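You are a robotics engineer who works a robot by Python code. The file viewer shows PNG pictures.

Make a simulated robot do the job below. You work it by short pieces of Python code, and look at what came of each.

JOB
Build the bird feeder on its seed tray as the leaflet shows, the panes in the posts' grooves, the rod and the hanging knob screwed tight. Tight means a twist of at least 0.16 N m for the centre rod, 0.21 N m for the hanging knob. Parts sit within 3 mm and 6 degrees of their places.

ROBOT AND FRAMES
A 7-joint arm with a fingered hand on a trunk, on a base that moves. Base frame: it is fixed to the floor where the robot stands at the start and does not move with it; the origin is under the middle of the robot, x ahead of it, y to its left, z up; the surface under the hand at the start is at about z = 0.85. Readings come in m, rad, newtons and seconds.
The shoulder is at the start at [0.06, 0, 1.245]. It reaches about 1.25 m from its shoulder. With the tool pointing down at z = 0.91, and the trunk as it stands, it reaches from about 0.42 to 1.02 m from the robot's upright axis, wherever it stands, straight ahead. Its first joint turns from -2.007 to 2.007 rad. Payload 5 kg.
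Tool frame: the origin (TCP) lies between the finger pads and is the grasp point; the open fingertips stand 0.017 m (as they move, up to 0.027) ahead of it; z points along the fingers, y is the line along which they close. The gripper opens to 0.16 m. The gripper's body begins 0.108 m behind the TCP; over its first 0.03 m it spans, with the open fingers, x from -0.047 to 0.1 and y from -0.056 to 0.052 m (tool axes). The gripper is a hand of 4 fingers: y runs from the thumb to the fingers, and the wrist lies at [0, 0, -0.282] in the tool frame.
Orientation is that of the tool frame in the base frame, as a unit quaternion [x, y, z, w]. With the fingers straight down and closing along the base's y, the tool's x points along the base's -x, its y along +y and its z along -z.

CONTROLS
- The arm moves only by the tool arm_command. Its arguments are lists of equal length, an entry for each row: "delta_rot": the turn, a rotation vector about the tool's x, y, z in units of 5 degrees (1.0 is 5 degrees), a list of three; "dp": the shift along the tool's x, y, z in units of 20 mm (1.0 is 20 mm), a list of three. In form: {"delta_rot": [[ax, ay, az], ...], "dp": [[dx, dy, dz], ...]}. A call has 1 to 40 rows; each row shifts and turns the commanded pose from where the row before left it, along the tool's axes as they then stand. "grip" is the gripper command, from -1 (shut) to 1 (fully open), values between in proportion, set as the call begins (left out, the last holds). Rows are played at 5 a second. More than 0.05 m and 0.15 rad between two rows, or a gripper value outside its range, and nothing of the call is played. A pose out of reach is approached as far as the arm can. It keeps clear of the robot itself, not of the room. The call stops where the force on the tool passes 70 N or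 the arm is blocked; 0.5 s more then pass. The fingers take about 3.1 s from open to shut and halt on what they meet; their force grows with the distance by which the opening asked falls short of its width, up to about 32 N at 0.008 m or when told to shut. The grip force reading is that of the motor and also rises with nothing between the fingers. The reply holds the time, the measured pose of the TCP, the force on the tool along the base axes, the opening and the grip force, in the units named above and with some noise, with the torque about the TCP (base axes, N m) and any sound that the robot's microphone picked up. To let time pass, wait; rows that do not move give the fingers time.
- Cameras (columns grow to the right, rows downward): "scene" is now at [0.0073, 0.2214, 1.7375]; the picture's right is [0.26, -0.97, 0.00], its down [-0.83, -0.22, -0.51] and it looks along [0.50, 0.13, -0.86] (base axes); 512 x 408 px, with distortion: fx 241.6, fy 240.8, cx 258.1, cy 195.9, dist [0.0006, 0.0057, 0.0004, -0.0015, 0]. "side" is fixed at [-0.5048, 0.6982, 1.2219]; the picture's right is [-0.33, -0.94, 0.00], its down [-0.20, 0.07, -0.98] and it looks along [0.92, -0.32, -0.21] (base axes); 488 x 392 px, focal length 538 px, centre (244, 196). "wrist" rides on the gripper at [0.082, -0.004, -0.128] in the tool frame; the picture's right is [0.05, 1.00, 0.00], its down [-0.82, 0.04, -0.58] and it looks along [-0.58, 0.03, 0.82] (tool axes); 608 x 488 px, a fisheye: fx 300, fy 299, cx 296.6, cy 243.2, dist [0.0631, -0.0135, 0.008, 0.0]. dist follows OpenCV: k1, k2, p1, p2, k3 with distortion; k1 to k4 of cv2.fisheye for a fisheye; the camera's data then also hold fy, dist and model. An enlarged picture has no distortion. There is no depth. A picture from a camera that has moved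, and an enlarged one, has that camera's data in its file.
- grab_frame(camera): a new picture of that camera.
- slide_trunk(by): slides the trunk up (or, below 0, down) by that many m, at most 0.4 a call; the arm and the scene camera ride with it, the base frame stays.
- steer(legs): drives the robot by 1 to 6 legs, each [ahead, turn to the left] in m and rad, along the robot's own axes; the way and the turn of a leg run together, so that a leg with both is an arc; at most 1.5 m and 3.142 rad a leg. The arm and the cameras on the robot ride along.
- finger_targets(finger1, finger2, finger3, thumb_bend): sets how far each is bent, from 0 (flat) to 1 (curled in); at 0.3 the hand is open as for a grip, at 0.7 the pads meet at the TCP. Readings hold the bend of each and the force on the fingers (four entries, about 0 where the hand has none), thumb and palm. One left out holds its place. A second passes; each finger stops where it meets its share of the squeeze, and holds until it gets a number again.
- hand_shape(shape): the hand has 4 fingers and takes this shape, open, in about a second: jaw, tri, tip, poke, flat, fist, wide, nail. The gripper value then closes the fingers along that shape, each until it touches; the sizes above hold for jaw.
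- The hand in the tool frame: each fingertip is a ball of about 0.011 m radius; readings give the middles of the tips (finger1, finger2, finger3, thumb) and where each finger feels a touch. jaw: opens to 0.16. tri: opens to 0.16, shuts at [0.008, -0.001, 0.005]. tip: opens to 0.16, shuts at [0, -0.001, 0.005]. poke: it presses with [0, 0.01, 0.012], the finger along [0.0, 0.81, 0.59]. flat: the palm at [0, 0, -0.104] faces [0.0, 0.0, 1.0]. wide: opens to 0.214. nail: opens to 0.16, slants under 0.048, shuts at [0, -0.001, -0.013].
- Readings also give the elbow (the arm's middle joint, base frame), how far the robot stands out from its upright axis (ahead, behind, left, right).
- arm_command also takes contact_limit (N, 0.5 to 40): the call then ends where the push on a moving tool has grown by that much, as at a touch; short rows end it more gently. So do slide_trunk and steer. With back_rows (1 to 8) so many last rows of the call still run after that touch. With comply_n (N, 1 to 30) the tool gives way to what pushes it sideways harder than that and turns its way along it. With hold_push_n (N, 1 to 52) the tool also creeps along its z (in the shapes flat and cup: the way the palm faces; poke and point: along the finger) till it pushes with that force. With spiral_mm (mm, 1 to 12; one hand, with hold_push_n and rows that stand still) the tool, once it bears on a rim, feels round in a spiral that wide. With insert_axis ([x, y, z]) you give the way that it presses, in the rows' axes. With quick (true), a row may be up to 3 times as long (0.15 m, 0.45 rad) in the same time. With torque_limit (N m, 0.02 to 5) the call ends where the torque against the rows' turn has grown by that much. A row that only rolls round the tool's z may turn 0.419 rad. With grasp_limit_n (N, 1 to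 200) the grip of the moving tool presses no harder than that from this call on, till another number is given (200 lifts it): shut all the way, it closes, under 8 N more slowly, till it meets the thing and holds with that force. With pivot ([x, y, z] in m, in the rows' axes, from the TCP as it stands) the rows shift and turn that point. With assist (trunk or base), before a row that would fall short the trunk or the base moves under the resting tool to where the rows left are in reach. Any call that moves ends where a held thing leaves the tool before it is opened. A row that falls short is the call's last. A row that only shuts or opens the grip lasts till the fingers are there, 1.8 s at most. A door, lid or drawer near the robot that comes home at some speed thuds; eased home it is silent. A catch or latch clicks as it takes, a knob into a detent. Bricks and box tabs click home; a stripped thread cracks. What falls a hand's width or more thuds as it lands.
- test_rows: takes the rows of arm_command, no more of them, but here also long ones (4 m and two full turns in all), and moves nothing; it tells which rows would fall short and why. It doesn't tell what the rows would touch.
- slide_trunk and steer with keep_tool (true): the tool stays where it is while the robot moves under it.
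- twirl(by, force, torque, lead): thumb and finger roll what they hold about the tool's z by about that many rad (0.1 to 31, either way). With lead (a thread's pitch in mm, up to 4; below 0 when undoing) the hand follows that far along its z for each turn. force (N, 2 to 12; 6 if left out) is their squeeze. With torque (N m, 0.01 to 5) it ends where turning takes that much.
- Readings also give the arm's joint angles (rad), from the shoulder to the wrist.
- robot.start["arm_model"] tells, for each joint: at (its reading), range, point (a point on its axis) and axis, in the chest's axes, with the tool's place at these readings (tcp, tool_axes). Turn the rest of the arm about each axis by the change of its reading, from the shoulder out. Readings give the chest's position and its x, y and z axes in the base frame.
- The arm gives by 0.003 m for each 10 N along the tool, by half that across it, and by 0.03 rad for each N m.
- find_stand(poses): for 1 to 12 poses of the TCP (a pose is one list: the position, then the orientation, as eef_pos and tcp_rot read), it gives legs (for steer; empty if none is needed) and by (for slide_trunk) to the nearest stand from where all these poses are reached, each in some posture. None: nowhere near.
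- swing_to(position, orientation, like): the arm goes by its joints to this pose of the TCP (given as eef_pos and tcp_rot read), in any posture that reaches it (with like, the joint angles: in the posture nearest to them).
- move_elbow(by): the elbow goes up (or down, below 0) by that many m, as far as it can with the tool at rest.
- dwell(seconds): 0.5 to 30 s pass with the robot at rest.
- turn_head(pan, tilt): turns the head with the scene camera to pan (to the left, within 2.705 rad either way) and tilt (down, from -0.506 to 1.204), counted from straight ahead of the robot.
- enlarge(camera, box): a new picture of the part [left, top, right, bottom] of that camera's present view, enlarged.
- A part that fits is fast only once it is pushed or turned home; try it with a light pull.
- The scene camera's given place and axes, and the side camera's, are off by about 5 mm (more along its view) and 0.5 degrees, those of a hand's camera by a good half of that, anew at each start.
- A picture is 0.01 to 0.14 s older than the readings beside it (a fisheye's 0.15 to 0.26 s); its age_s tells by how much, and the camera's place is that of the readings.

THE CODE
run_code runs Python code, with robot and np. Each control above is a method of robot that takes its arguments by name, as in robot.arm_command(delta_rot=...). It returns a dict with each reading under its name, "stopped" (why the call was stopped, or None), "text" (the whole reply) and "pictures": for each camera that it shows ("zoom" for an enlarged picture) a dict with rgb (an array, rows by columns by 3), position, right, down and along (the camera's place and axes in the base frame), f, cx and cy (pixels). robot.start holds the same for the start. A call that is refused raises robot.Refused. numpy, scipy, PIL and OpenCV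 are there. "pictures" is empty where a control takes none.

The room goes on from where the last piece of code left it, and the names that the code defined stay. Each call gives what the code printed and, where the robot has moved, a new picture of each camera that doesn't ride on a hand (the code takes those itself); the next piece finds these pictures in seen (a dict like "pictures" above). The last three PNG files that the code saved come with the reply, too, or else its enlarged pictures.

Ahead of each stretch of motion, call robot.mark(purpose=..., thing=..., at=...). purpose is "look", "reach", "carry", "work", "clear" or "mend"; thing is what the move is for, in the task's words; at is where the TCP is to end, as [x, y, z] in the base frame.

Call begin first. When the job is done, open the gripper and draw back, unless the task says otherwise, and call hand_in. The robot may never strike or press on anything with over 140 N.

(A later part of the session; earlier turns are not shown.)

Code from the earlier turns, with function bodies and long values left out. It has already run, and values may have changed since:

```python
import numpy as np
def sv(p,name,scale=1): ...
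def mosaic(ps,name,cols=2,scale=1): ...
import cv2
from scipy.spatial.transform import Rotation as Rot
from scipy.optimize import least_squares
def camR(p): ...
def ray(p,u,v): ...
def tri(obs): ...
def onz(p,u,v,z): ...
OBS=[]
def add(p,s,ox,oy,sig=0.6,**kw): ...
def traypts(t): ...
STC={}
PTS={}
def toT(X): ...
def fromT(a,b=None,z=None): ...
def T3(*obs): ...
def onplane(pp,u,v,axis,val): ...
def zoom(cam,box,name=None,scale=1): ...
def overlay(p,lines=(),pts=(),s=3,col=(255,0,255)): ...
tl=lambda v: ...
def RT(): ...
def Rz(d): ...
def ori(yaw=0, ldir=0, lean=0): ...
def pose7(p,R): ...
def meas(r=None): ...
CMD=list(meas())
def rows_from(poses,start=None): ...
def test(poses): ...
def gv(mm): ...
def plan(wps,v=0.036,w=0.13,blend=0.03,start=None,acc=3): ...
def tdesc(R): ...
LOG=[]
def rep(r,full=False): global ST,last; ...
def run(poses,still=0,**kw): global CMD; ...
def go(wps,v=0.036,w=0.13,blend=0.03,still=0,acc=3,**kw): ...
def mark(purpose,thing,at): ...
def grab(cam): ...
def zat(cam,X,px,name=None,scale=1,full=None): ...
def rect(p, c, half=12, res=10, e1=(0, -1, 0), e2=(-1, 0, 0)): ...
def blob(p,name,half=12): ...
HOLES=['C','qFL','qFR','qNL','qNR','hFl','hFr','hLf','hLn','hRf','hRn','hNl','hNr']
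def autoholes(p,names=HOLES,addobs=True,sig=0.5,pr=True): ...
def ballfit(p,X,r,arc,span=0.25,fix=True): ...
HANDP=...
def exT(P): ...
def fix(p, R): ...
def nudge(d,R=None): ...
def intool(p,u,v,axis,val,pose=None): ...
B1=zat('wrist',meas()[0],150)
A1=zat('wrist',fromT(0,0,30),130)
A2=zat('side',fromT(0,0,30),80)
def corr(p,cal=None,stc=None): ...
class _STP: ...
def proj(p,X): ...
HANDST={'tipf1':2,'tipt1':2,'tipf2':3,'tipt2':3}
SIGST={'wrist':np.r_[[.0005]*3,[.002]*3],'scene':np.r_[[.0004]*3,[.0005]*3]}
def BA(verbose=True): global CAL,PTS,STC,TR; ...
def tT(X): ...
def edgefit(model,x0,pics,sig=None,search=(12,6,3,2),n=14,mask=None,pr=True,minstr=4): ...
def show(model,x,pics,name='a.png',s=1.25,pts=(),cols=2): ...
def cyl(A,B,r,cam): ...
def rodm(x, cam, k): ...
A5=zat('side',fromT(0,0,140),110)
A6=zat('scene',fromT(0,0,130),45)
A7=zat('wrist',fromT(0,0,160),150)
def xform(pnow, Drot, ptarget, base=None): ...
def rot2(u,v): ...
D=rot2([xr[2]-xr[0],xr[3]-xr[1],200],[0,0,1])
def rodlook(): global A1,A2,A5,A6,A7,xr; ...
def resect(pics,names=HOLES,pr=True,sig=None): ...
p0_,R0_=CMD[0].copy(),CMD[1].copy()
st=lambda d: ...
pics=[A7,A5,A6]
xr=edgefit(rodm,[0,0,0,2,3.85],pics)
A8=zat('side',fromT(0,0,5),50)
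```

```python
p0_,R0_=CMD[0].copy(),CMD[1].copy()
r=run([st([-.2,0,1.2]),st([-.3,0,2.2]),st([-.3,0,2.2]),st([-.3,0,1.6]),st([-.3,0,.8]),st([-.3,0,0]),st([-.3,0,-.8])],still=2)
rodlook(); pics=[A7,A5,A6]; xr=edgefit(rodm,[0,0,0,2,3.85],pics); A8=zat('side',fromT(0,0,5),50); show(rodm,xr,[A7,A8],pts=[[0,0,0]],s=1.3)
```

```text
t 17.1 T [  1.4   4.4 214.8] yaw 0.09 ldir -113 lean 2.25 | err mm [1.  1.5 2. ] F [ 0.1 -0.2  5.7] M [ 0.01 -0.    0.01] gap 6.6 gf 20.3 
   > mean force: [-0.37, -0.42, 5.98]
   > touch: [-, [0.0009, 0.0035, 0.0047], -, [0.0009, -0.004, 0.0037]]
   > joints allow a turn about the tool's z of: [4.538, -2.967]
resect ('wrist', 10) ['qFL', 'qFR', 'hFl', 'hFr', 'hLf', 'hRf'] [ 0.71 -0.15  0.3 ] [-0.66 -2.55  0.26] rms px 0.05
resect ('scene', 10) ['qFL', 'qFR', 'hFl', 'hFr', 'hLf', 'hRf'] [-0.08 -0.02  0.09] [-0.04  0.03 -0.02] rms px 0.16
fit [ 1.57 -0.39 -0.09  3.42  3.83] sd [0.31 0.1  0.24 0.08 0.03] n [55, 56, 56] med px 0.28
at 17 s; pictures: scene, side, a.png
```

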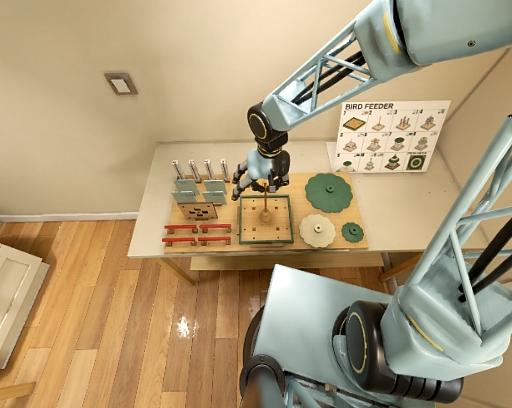

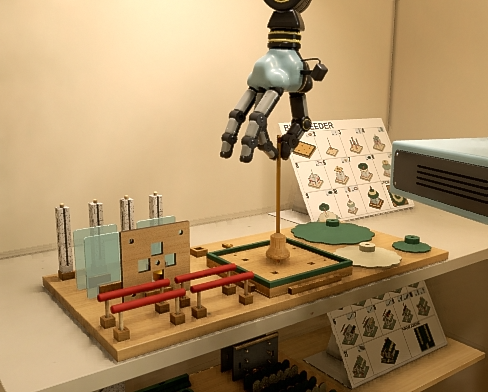

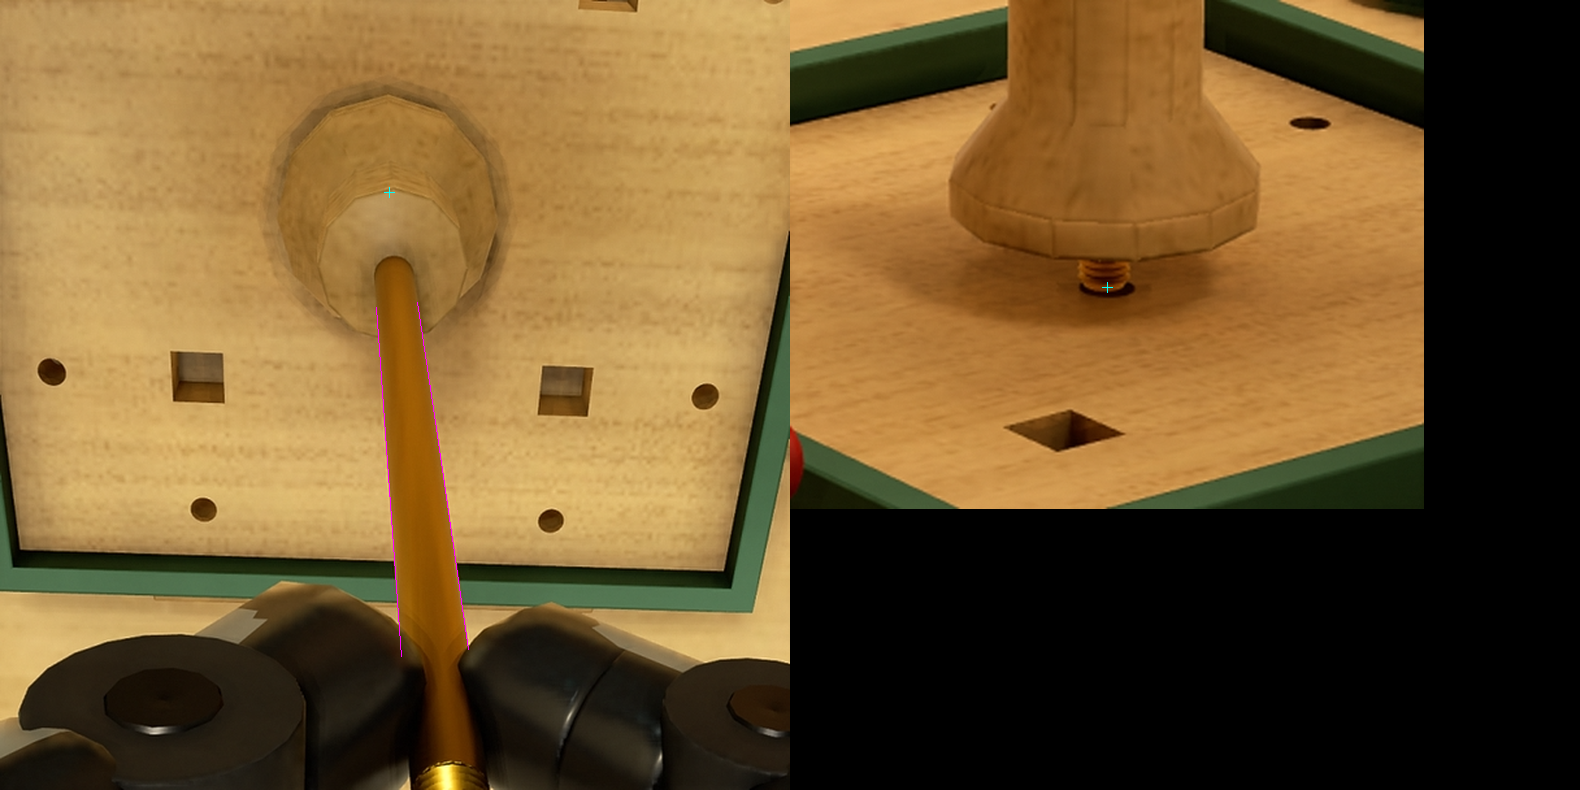

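```python
C1=zat('wrist',fromT(0,0,20),70); C2=zat('scene',fromT(0,0,25),24); C3=zat('side',fromT(0,0,3),30)
print(onplane((A8,1.3,790,0),1104,292,0,1.6),onplane((A8,1.3,790,0),950,205,0,17),onplane((A8,1.3,790,0),950,182,0,17))
def circ(c,r,a0=0,a1=360,n=24):
    t=np.radians(np.linspace(a0,a1,n+1)); P=np.array(c)+r*np.c_[np.cos(t),np.sin(t),0*t]; return [(P[i],P[i+1]) for i in range(n)]
m=lambda x,cam,k: circ([x[0],x[1],16],24)+circ([x[0],x[1],54],15)+circ([0,0,0],4.3)+circ([x[0],x[1],0],3)
show(m,[1.5,-.4],[C1,C2,C3],s=1.4)
```

```text
[ 1.6 -0.6 -1.2] [17.  17.2 11.9] [17.  17.3 15.5]
at 17 s; pictures: a.png
```

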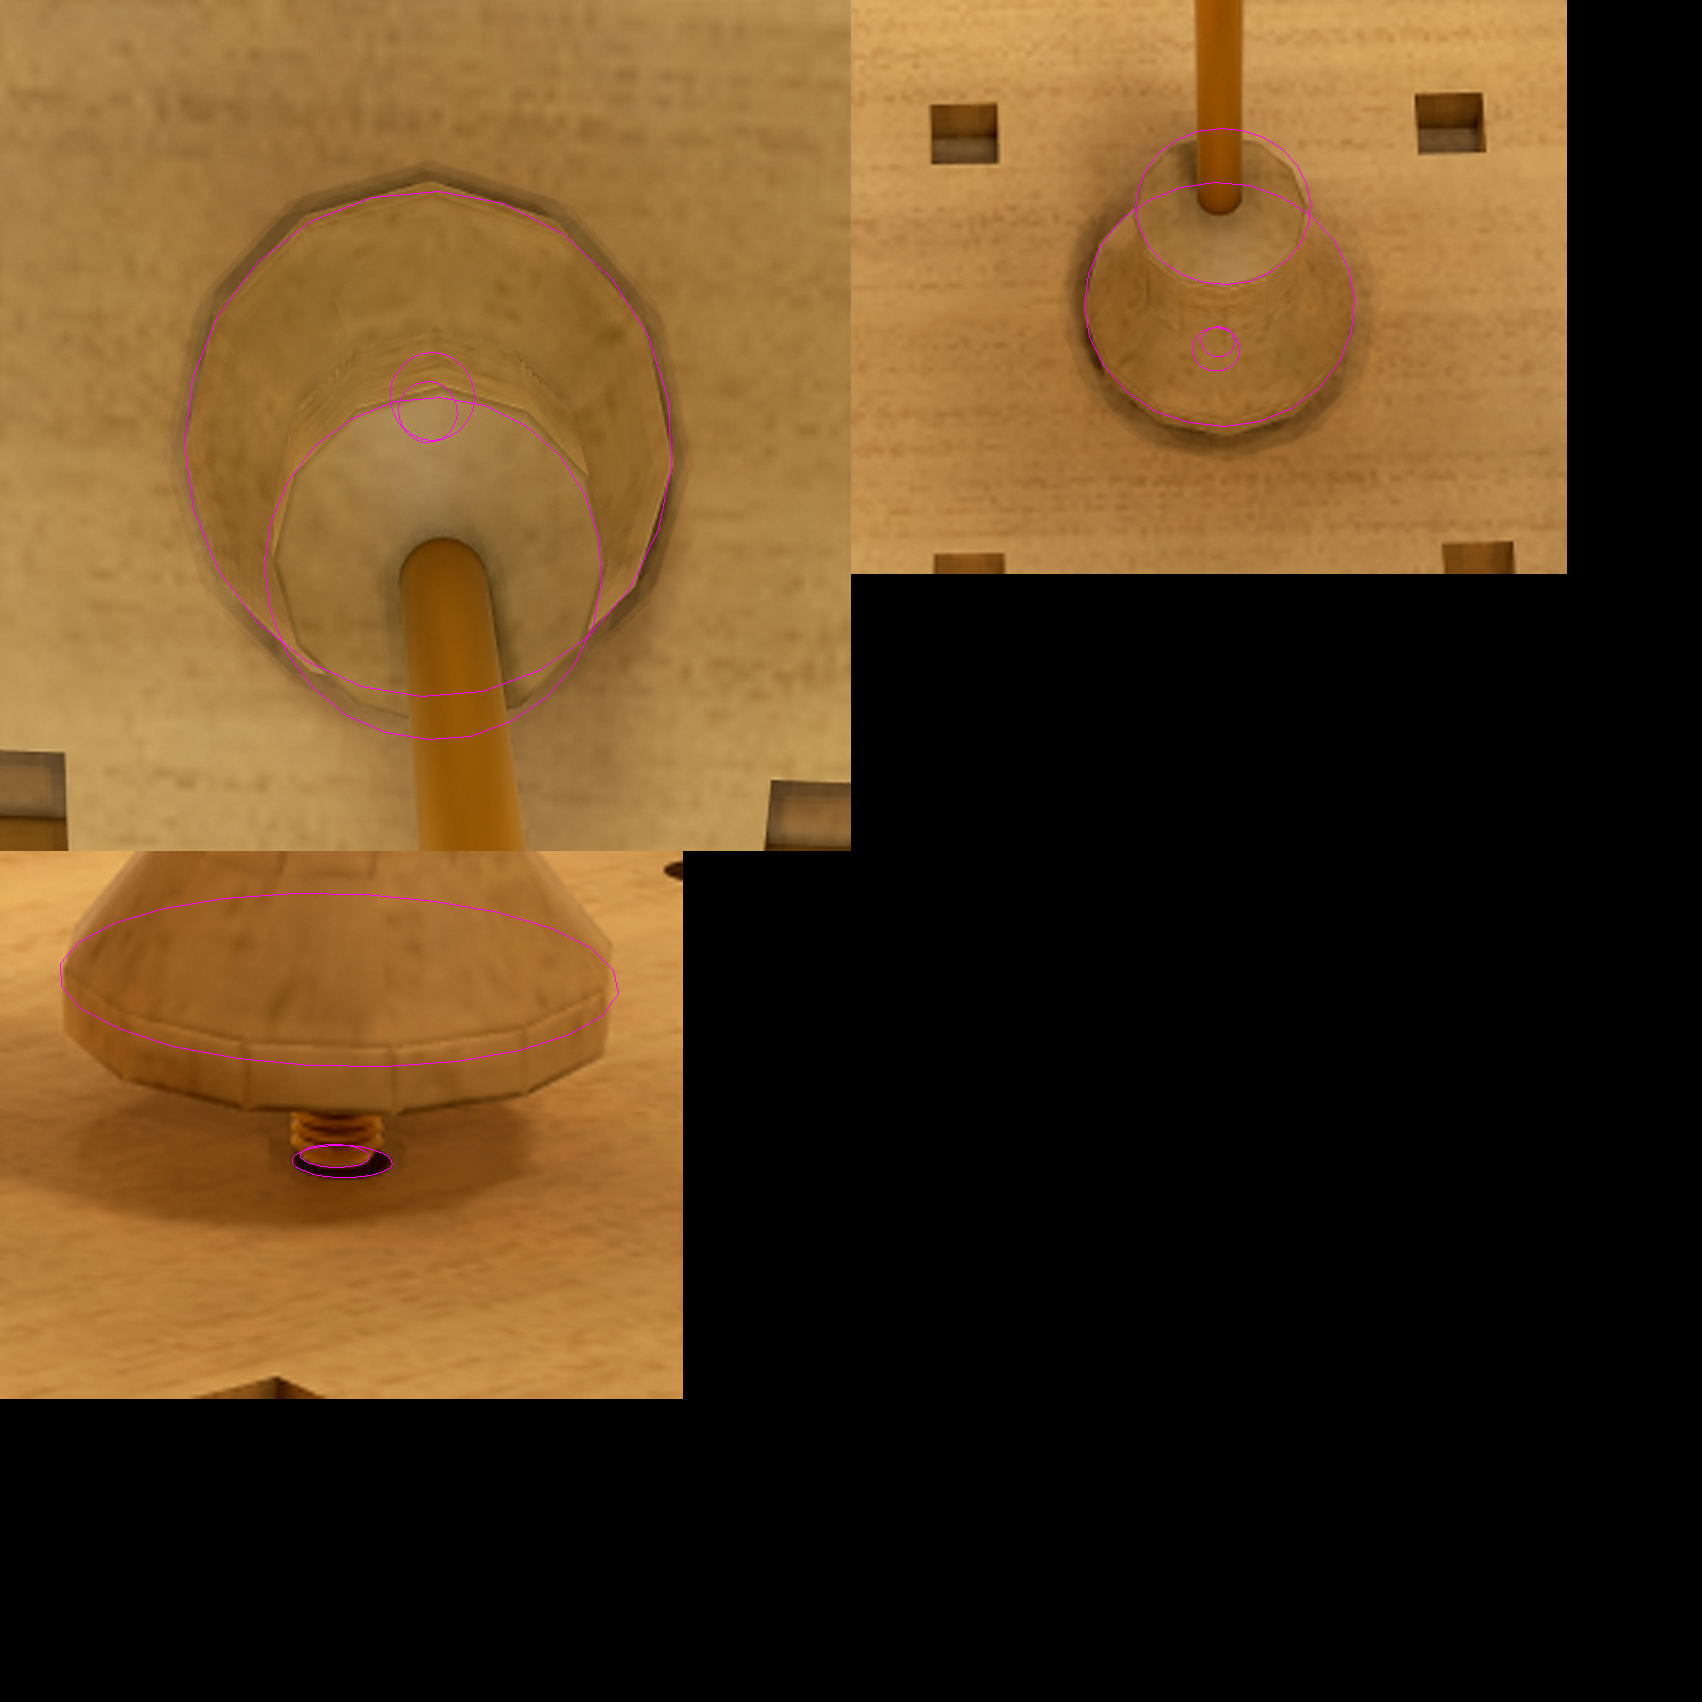

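```python
mark('mend','centre rod',fromT(0,2,217))
p0_,R0_=CMD[0].copy(),CMD[1].copy()
r=run([st([.3,0,1.5]),st([.5,.2,3]),st([.5,.2,4.2])],still=2)
def stub():
    p=zat('side',fromT(0,0,25),60)
    m=lambda x,cam,k: cyl([x[0],x[1],34],[x[0],x[1],50],14.5,cam)+cyl([x[0],x[1],62],[x[0],x[1],70],3.85,cam)
    x=edgefit(m,[0,0],[p],sig=[5,.01],pr=False); return x[0]
for i in range(5):
    rodlook(); xr=edgefit(rodm,[0,0,0,2,3.85],[A7,A5,A6]); print('   ages',A7['age_s'],A5['age_s'],A6['age_s'])
    if i<4: rep(robot.dwell(seconds=0.5))
```

```text
t 18.2 T [  1.9   2.1 216.8] yaw 0.09 ldir -113 lean 2.25 | err mm [ 0.9 -1.  -0.2] F [ 0.   0.1 -0.9] M [ 0.02 -0.02  0.  ] gap 6.5 gf 19.8 
   > mean force: [-0.02, -0.01, -1.91]
   > touch: [-, [0.0015, 0.0046, 0.0051], -, [0.0013, -0.0039, 0.003]]
   > joints allow a turn about the tool's z of: [4.538, -2.967]
resect ('wrist', 11) ['qFL', 'qFR', 'hFl', 'hFr', 'hLf', 'hRf'] [-0.07  0.1  -0.22] [0.23 0.44 0.36] rms px 0.06
resect ('scene', 11) ['qFL', 'qFR', 'hFl', 'hFr', 'hLf', 'hRf'] [-0.08 -0.03  0.08] [-0.05  0.04 -0.03] rms px 0.14
fit [ 0.56 -0.88  0.64  3.26  3.82] sd [0.32 0.12 0.22 0.07 0.03] n [56, 56, 56] med px 0.23
   ages 0.181 0.065 0.022
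t 18.7 T [  1.9   2.1 216.8] yaw 0.09 ldir -113 lean 2.25 | err mm [ 0.9 -1.  -0.2] F [ 0.   0.1 -1.1] M [-0.01 -0.02 -0.03] gap 6.5 gf 19.9 
   > mean force: [-0.17, -0.17, -1.65]
   > touch: [-, [0.0009, 0.0038, 0.0047], -, [0.0006, -0.0039, 0.0029]]
resect ('wrist', 12) ['qFL', 'qFR', 'hFl', 'hFr', 'hLf', 'hRf'] [ 0.05  0.12 -0.25] [0.26 0.05 0.38] rms px 0.07
resect ('scene', 12) ['qFL', 'qFR', 'hFl', 'hFr', 'hLf', 'hRf'] [-0.08 -0.04  0.09] [-0.07  0.03 -0.03] rms px 0.14
fit [ 1.92 -1.21  0.9   3.3   3.83] sd [0.3  0.11 0.21 0.07 0.03] n [56, 56, 56] med px 0.31
   ages 0.188 0.106 0.03
t 19.2 T [  1.9   2.1 216.8] yaw 0.09 ldir -113 lean 2.25 | err mm [ 0.9 -1.  -0.2] F [-0.3 -0.  -0.6] M [0.01 0.04 0.  ] gap 6.5 gf 19.6 
   > mean force: [-0.12, -0.22, -1.6]
   > touch: [-, [0.0014, 0.0041, 0.0047], -, [0.0014, -0.004, 0.0024]]
resect ('wrist', 13) ['qFL', 'qFR', 'hFl', 'hFr', 'hLf', 'hRf'] [ 0.05  0.18 -0.26] [0.44 0.02 0.51] rms px 0.08
resect ('scene', 13) ['qFL', 'qFR', 'hFl', 'hFr', 'hLf', 'hRf'] [-0.08 -0.05  0.09] [-0.07  0.03 -0.04] rms px 0.15
fit [ 1.17 -1.06  0.94  3.28  3.82] sd [0.28 0.09 0.21 0.07 0.03] n [56, 56, 56] med px 0.15
   ages 0.196 0.08 0.037
t 19.7 T [  1.9   2.1 216.8] yaw 0.09 ldir -113 lean 2.25 | err mm [ 0.9 -1.  -0.2] F [-0.3  1.  -0.9] M [0.   0.01 0.01] gap 6.5 gf 19.4 
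   > mean force: [-0.29, 0.37, -1.6]
   > touch: [-, [0.0014, 0.0038, 0.0043], -, [0.0006, -0.0042, 0.0032]]
resect ('wrist', 14) ['qFL', 'qFR', 'hFl', 'hFr', 'hLf', 'hRf'] [ 0.07  0.17 -0.26] [ 0.43 -0.03  0.44] rms px 0.08
resect ('scene', 14) ['qFL', 'qFR', 'hFl', 'hFr', 'hLf', 'hRf'] [-0.07 -0.05  0.09] [-0.07  0.01 -0.04] rms px 0.14
fit [ 1.19 -1.02  0.98  3.27  3.82] sd [0.29 0.09 0.21 0.07 0.03] n [56, 56, 56] med px 0.15
   ages 0.171 0.055 0.045
t 20.2 T [  1.9   2.1 216.8] yaw 0.09 ldir -113 lean 2.25 | err mm [ 0.9 -1.  -0.2] F [-0.   0.2 -0.6] M [ 0.    0.01 -0.01] gap 6.5 gf 20.1 
   > mean force: [-0.12, -0.05, -1.51]
   > touch: [-, [0.0011, 0.0045, 0.0055], -, [0.001, -0.0037, 0.0032]]
resect ('wrist', 15) ['qFL', 'qFR', 'hFl', 'hFr', 'hLf', 'hRf'] [ 0.08  0.18 -0.29] [0.43 0.   0.5 ] rms px 0.08
resect ('scene', 15) ['qFL', 'qFR', 'hFl', 'hFr', 'hLf', 'hRf'] [-0.08 -0.05  0.09] [-0.07  0.03 -0.04] rms px 0.14
fit [ 1.52 -1.17  0.98  3.29  3.82] sd [0.29 0.1  0.21 0.08 0.03] n [56, 56, 56] med px 0.26
   ages 0.179 0.096 0.02
at 20 s; pictures: scene, side, 218_zoom.png, 219_zoom.png, 220_zoom.png
```

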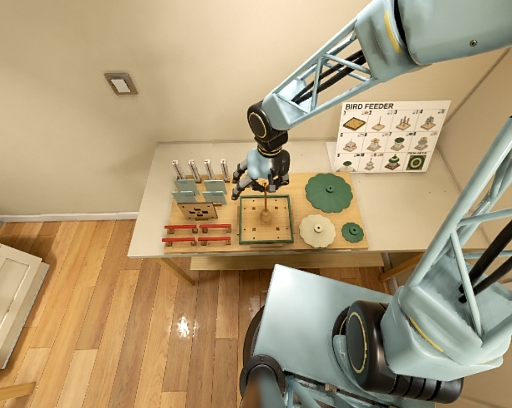

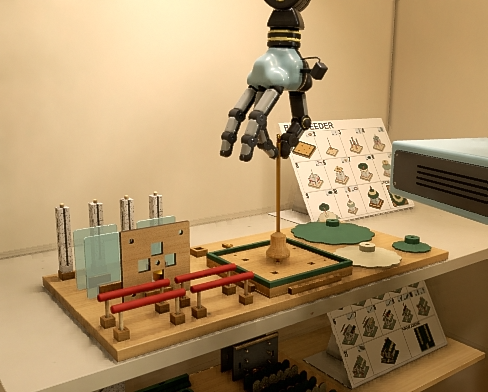

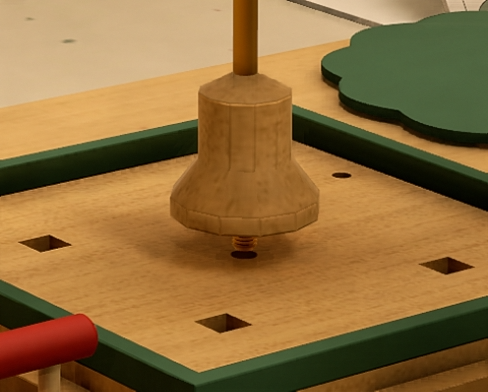

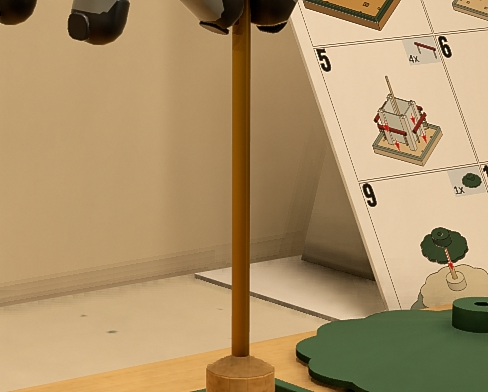

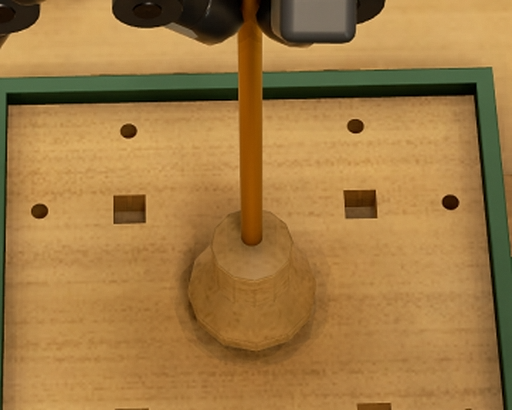

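```python
ws={}
for o in OBS:
    if o[1]['cam']=='wrist': ws[o[1]['st']]=o[1]
ws[A7['st']]=A7; ws[C1['st']]=C1; ws[B1['st']]=B1
for s,p in sorted(ws.items()):
    L=robot.start if s==0 else LOG[s-1]; pp,RR=meas(L)
    print(s,((p['position']-pp)@RR*1000).round(2),(Rot.from_matrix(RR.T@camR(p)).as_rotvec()).round(4))
```

```text
0 [  80.9    -3.66 -128.09] [-0.4917 -0.4664  1.467 ]
2 [  81.07   -5.52 -128.72] [-0.4943 -0.4667  1.4668]
3 [  80.5    -2.88 -128.9 ] [-0.4877 -0.4663  1.4681]
4 [  79.49   -3.31 -126.49] [-0.4886 -0.4667  1.4702]
5 [  80.07   -3.54 -128.3 ] [-0.489  -0.4673  1.4679]
10 [  82.22   -4.23 -127.52] [-0.4912 -0.4669  1.4692]
15 [  81.21   -2.61 -128.54] [-0.4912 -0.4652  1.469 ]
at 20 s; pictures: none, as the robot has not moved
```

```python
COFF=np.array([.082,-.004,-.128]); CROT=Rot.from_rotvec([-0.4906,-0.4665,1.4684]).as_matrix()
def handof(p):
    R=camR(p)@CROT.T; return p['position']-R@COFF,R
def hand(): return handof(grab('wrist'))
for k in HANDP:
    pp,RR=handof(ws[HANDST[k]]); HANDP[k]=(pp,RR)+HANDP[k][2:]
SIGST['wrist']=np.r_[[.0003]*3,[.0007]*3]
autoholes(A7,['qFL','qFR','hFl','hFr','hLf','hRf'],pr=False)
BA()
for k,v in STC.items(): print(k,(v[:3]@RT()*1000).round(2),(v[3:]@RT()*1000).round(2))
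print('hand',toT(hand()[0]),tdesc(hand()[1]),'cmd',toT(CMD[0]),tdesc(CMD[1]))
rodlook(); xr=edgefit(rodm,[0,0,0,2,3.85],[A7,A5,A6])
```

```text
cost 43.85831086372164 n 387
tray [0.404  0.3155 0.8866 0.2885 0.045  0.08   0.045  0.0998 0.0098] sd [0.0004 0.0005 0.0005 0.0017]
scene [-0.0051 -0.0028  0.003  -0.0031 -0.0137 -0.0031] [0.0016 0.0015 0.0011 0.0016 0.0018 0.0016]
side [-0.0082 -0.0007 -0.0044  0.0035  0.0015 -0.0043] [0.0019 0.001  0.0013 0.0009 0.0017 0.0009]
wrist [-0.0012 -0.001  -0.0018  0.0009 -0.0006  0.0005] [0.0004 0.0003 0.0005 0.0011 0.0012 0.0015]
('scene', 0) [-0.02 -0.07  0.2 ] [-0.08 -0.09 -0.08]
('scene', 2) [0.   0.05 0.03] [ 0.04 -0.03  0.05]
('scene', 3) [-0.07  0.04 -0.05] [0.03 0.12 0.05]
('scene', 5) [ 0.12  0.02 -0.17] [0.04 0.02 0.02]
('wrist', 0) [-0.16  0.3  -0.15] [0.23 0.09 0.06]
('wrist', 2) [ 0.09  0.56 -0.03] [0.21 0.12 0.17]
('wrist', 3) [-0.1  -0.49 -0.08] [ 0.06 -0.02 -0.01]
('wrist', 5) [ 0.08 -0.8   0.48] [-0.66 -0.27 -0.52]
('wrist', 15) [ 0.03  0.2  -0.16] [0.17 0.02 0.22]
hand [  1.5087   2.7951 216.4872] yaw 0.15 ldir -112 lean 2.31 cmd [ -0.1323   2.2569 216.0646] yaw 0.14 ldir -105 lean 2.13
resect ('wrist', 15) ['qFL', 'qFR', 'hFl', 'hFr', 'hLf', 'hRf'] [ 0.03  0.2  -0.16] [0.17 0.02 0.21] rms px 0.13
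resect ('scene', 15) ['qFL', 'qFR', 'hFl', 'hFr', 'hLf', 'hRf'] [-0.09 -0.05  0.08] [-0.09  0.04 -0.04] rms px 0.14
fit [ 1.53 -1.17  1.01  3.22  3.82] sd [0.29 0.1  0.21 0.07 0.03] n [56, 56, 56] med px 0.25
at 20 s; pictures: 228_zoom.png, 229_zoom.png, 230_zoom.png
```

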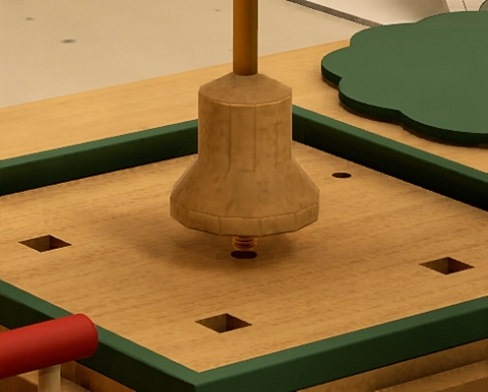

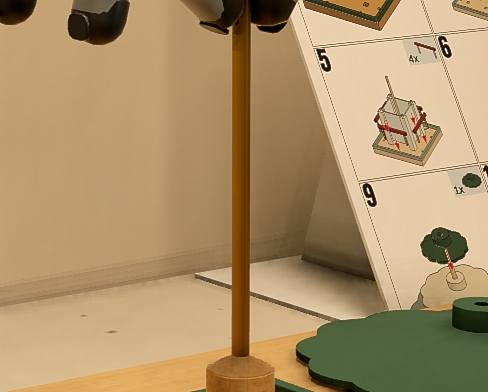

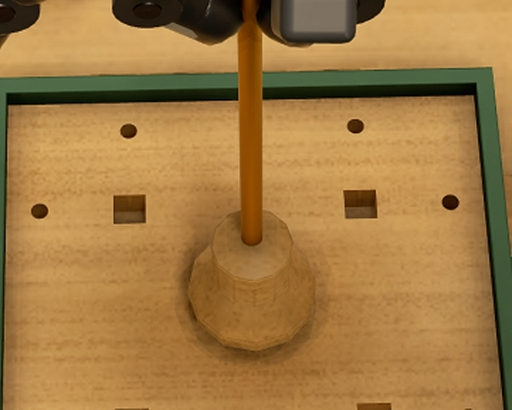

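```python
SIGST['wrist']=np.r_[[.0005]*3,[.0008]*3]
mark('carry','centre rod',fromT(0,4,213))
p0_,R0_=CMD[0].copy(),CMD[1].copy()
r=run([st([-.34,.39,0]),st([-.68,.78,0]),st([-1.01,1.16,-.2]),st([-1.35,1.55,-.6]),st([-1.35,1.55,-1.3]),st([-1.35,1.55,-2.1]),st([-1.35,1.55,-2.9]),st([-1.35,1.55,-3.7])],still=2)
rodlook(); pics=[A7,A5,A6]; xr=edgefit(rodm,[0,0,0,4,3.85],pics); A8=zat('side',fromT(0,0,5),40); show(rodm,xr,[A7,A8],pts=[[0,0,0]],s=1.3)
```

```text
t 22.3 T [  0.8   4.2 211.6] yaw 0.15 ldir -113 lean 2.25 | err mm [ 2.3  0.4 -0.8] F [ 0.6  0.5 -0.7] M [-0.    0.02 -0.02] gap 6.5 gf 19.6 
   > mean force: [0.73, 0.33, -1.32]
   > touch: [-, [0.0002, 0.0036, 0.0051], -, [0.0002, -0.0041, 0.0025]]
   > joints allow a turn about the tool's z of: [4.538, -2.967]
resect ('wrist', 16) ['qFL', 'qFR', 'hFl', 'hFr', 'hLf', 'hRf'] [ 0.85 -0.05 -0.51] [-0.03 -0.29  0.03] rms px 0.17
resect ('scene', 16) ['qFL', 'qFR', 'hFl', 'hFr', 'hLf', 'hRf'] [-0.08 -0.06  0.09] [-0.09  0.03 -0.04] rms px 0.14
fit [ 0.74 -0.    0.39  4.3   3.86] sd [0.31 0.11 0.23 0.08 0.03] n [56, 56, 39] med px 0.28
at 22 s; pictures: scene, side, a.png
```

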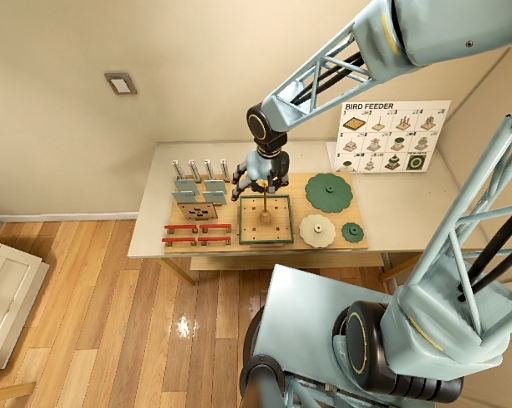

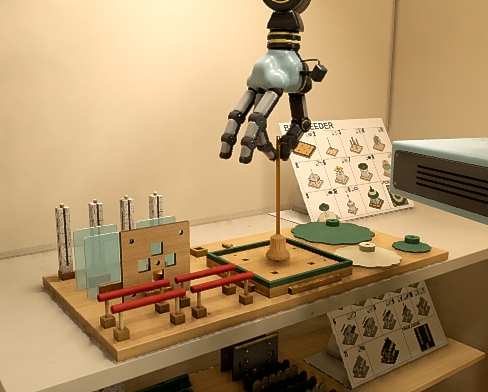

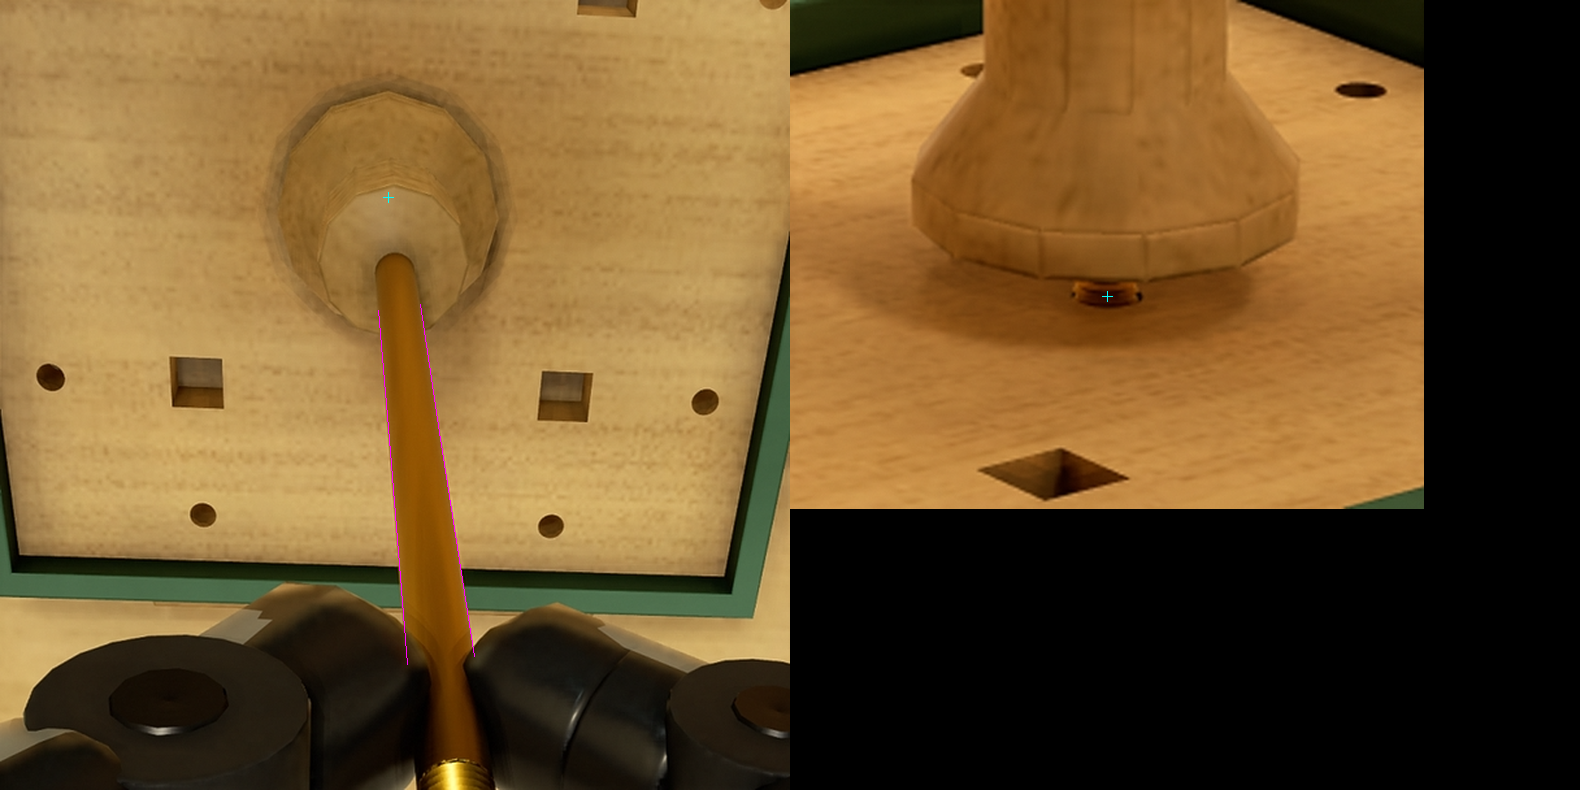

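```python
mark('work','centre rod',fromT(0,0,209))
p0_=CMD[0].copy(); Rv=ori()
r=go([(p0_+np.array([-.4,-4.3,-1.5])/1000@RT().T,Rv),(p0_+np.array([-.4,-4.3,-9])/1000@RT().T,Rv)],v=0.0012,w=0.012,blend=0.001,acc=1,contact_limit=3)
rodlook(); pics=[A7,A5,A6]; xr=edgefit(rodm,[0,0,0,0,3.85],pics); A8=zat('side',fromT(0,0,5),40); A4=zat('side',meas()[0],60); show(rodm,xr,[A7,A8,A4],pts=[[0,0,0],[0,0,232],[0,0,242]],s=1.1)
```

```text
t 24.6 T [ -0.6   0.5 208.6] yaw 0.02 ldir -155 lean 0.41 | err mm [0. 0. 0.] F [ 1.9 -0.9 -1.7] M [ 0.05 -0.05  0.01] gap 6.5 gf 20.2 STOP: stopped in row 9: the force on the tool changed by as much as was asked; the commanded pose now lies on the row's line, as far along as the tool got
   > touch: [-, [0.0014, 0.0028, 0.0052], -, [0.0008, -0.0045, 0.0032]]
   > joints allow a turn about the tool's z of: [4.189, -2.967]
   > stopped in row 9: the force on the tool changed by as much as was asked; the commanded pose now lies on the row's line, as far along as the tool got
resect ('wrist', 17) ['qFL', 'qFR', 'hFl', 'hFr', 'hLf', 'hRf'] [ 0.48  0.02 -0.12] [-0.39 -0.23  1.25] rms px 0.28
resect ('scene', 17) ['qFL', 'qFR', 'hFl', 'hFr', 'hLf', 'hRf'] [-0.07 -0.04  0.08] [-0.07  0.03  0.  ] rms px 0.14
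fit [-0.21  0.09  0.28 -0.33  3.82] sd [0.33 0.1  0.25 0.08 0.03] n [54, 55, 55] med px 0.23
at 25 s; pictures: scene, side, a.png
```

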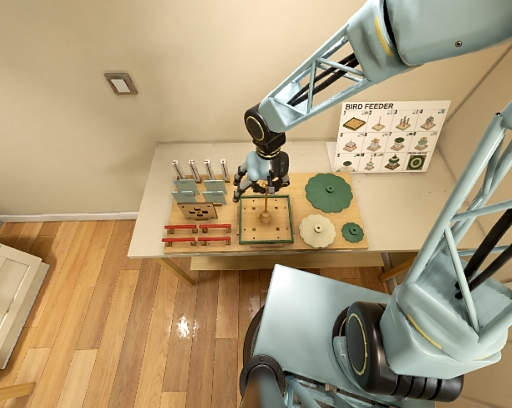

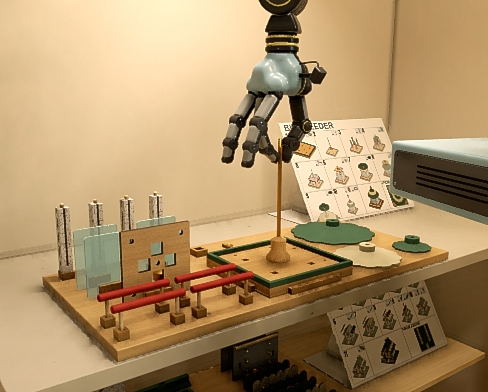

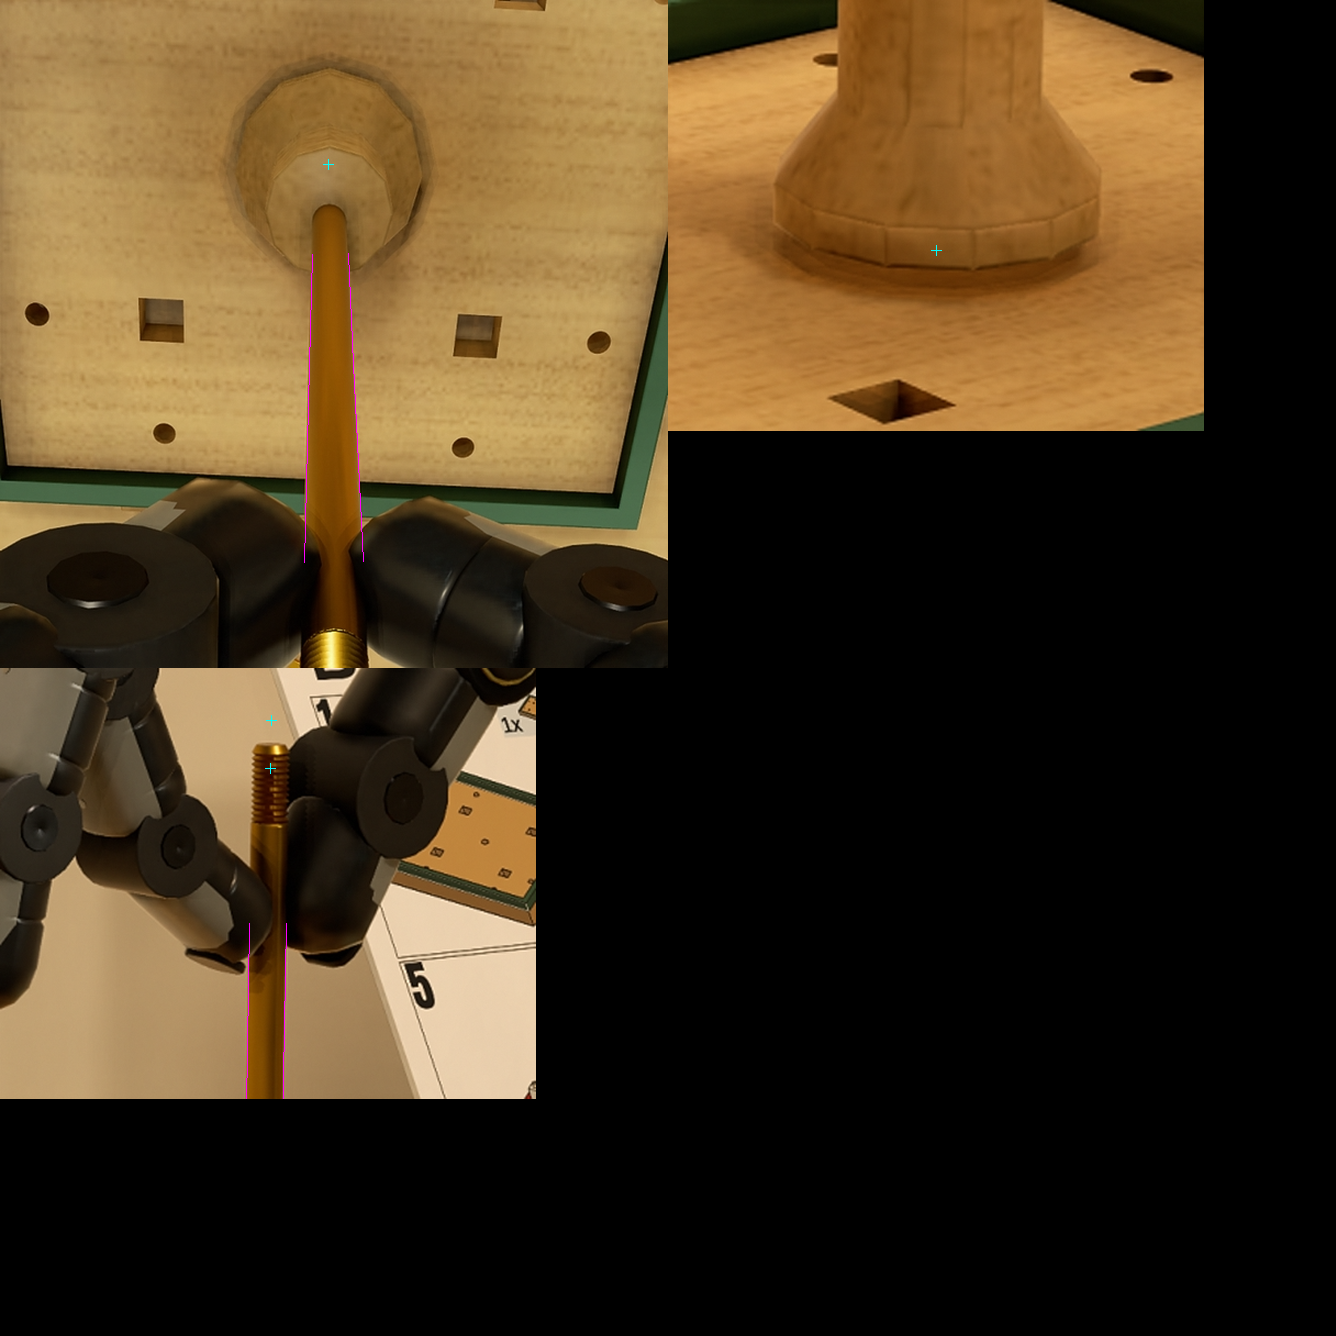

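```python
r=run([],still=4,hold_push_n=2)
def rodtop():
    p=zat('side',fromT(0,0,232),40); q=corr(p)
    zs=np.arange(222,250,.05); uv=proj(q,tT(np.c_[0*zs,0*zs,zs]))-.5; g=p['rgb'].astype('f')
    v=cv2.remap(g,uv[:,0].astype('f')[None],uv[:,1].astype('f')[None],cv2.INTER_LINEAR)[0]
    return p
A4=rodtop(); A8=zat('side',fromT(0,0,5),40)
mosaic([overlay(A4,pts=[fromT(0,0,z) for z in (230,232,234,236,238,240)],s=1.5),overlay(A8,s=1.5)],'a.png')
```

```text
t 25.6 T [ -0.6   0.5 208.3] yaw 0.02 ldir -155 lean 0.41 | err mm [0. 0. 0.] F [ 3.5 -1.2  1.1] M [ 0.05 -0.    0.02] gap 6.6 gf 20.2 
   > mean force: [3.06, 0.17, 0.53]
   > touch: [-, [0.001, 0.0033, 0.005], -, [0.0007, -0.0035, 0.0028]]
   > joints allow a turn about the tool's z of: [4.189, -2.967]
at 26 s; pictures: scene, side, a.png
```

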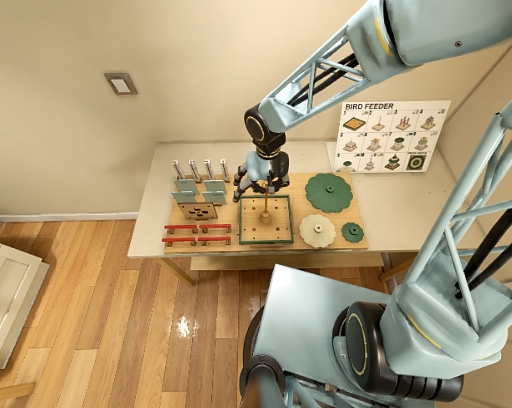

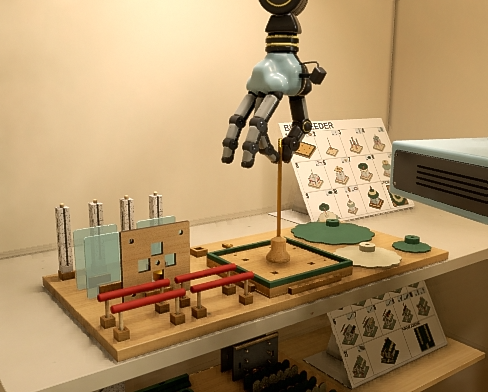

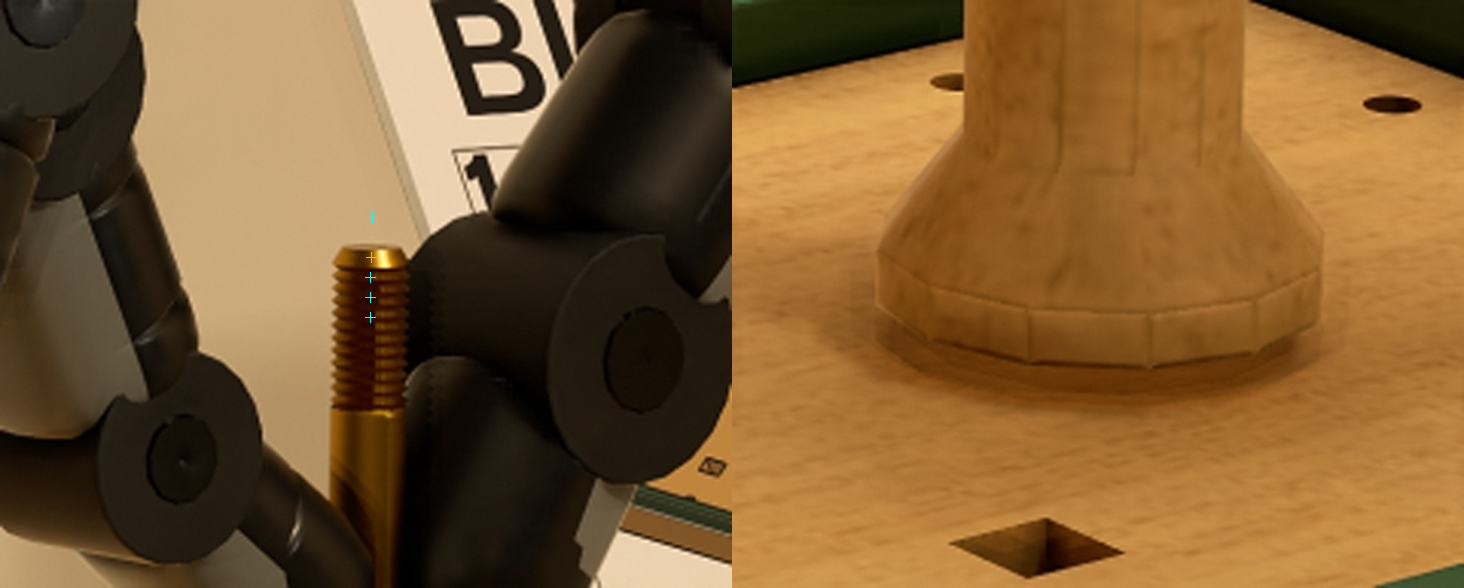

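```python
r=run([nudge([.8,0,0])],still=1,grasp_limit_n=200)
mark('work','centre rod',fromT(0,0,203))
r=robot.twirl(by=31,force=8,torque=0.21,lead=1.25); CMD=list(meas(r)); rep(r,True)
A4=rodtop(); A8=zat('side',fromT(0,0,5),40)
mosaic([overlay(A4,pts=[fromT(0,0,z) for z in (230,232,234,236,238,240)],s=1.5),overlay(A8,s=1.5)],'a.png')
```

```text
t 26.1 T [ -0.1   0.7 208.2] yaw 0.02 ldir -155 lean 0.41 | err mm [-0.3  0.2 -0.1] F [ 1.9 -0.9 -0.1] M [ 0.05 -0.01  0.02] gap 6.0 gf 32.3 
   > touch: [-, [0.0013, 0.0027, 0.0055], -, [0.0008, -0.0057, 0.0029]]
   > joints allow a turn about the tool's z of: [4.189, -2.967]
t 88.9 T [ -1.   -0.4 206.4] yaw 138.76 ldir -164 lean 0.49 | err mm [0. 0. 0.] F [ 0.5 -0.7 -0.3] M [-0.02 -0.03 -0.04] gap 12.2 gf 0.0 
t: 88.9
eef_pos: [0.4032, 0.3148, 1.093]
tcp_rot: [0.977, -0.214, 0.003, -0.003]
force: [0.7, -0.5, -0.3]
mean force: [-0.19, -0.19, 0.23]
moment: [-0.01, -0.03, -0.04]
finger_gap: 0.0122
gripper_force: 0.0
shape: tip
bend: [0.03, 0.67, 0.02, 0.67]
finger forces: [0.1, 0.1, 0.1, 0.0, 0.1, 0.0]
fingertips: [[0.0294, 0.1222, -0.0127], [-0.0002, 0.0165, 0.0054], [-0.0304, 0.124, -0.0138], [0.0004, -0.019, 0.0033]]
joint angles: [-0.89, 0.234, -0.162, 2.279, 0.061, 0.625, 2.684]
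elbow: [0.1641, 0.1178, 1.7211]
trunk travel left (down, up): [-0.6, 0.39]
robot x, y, heading: [0.0017, -0.0008, -0.001]
stands out: [0.506, 0.31, 0.388, 0.35]
chest position: [0.0009, 0.0009, 1.2446]
chest axes: [[1.0, 0.0, 0.0], [0.0, 1.0, -0.0002], [0.0, 0.0002, 1.0]]
head pan, tilt: [0.26, 1.031]
fingers rolled: 16.406
strokes: 8
at 89 s; pictures: scene, side, a.png
```

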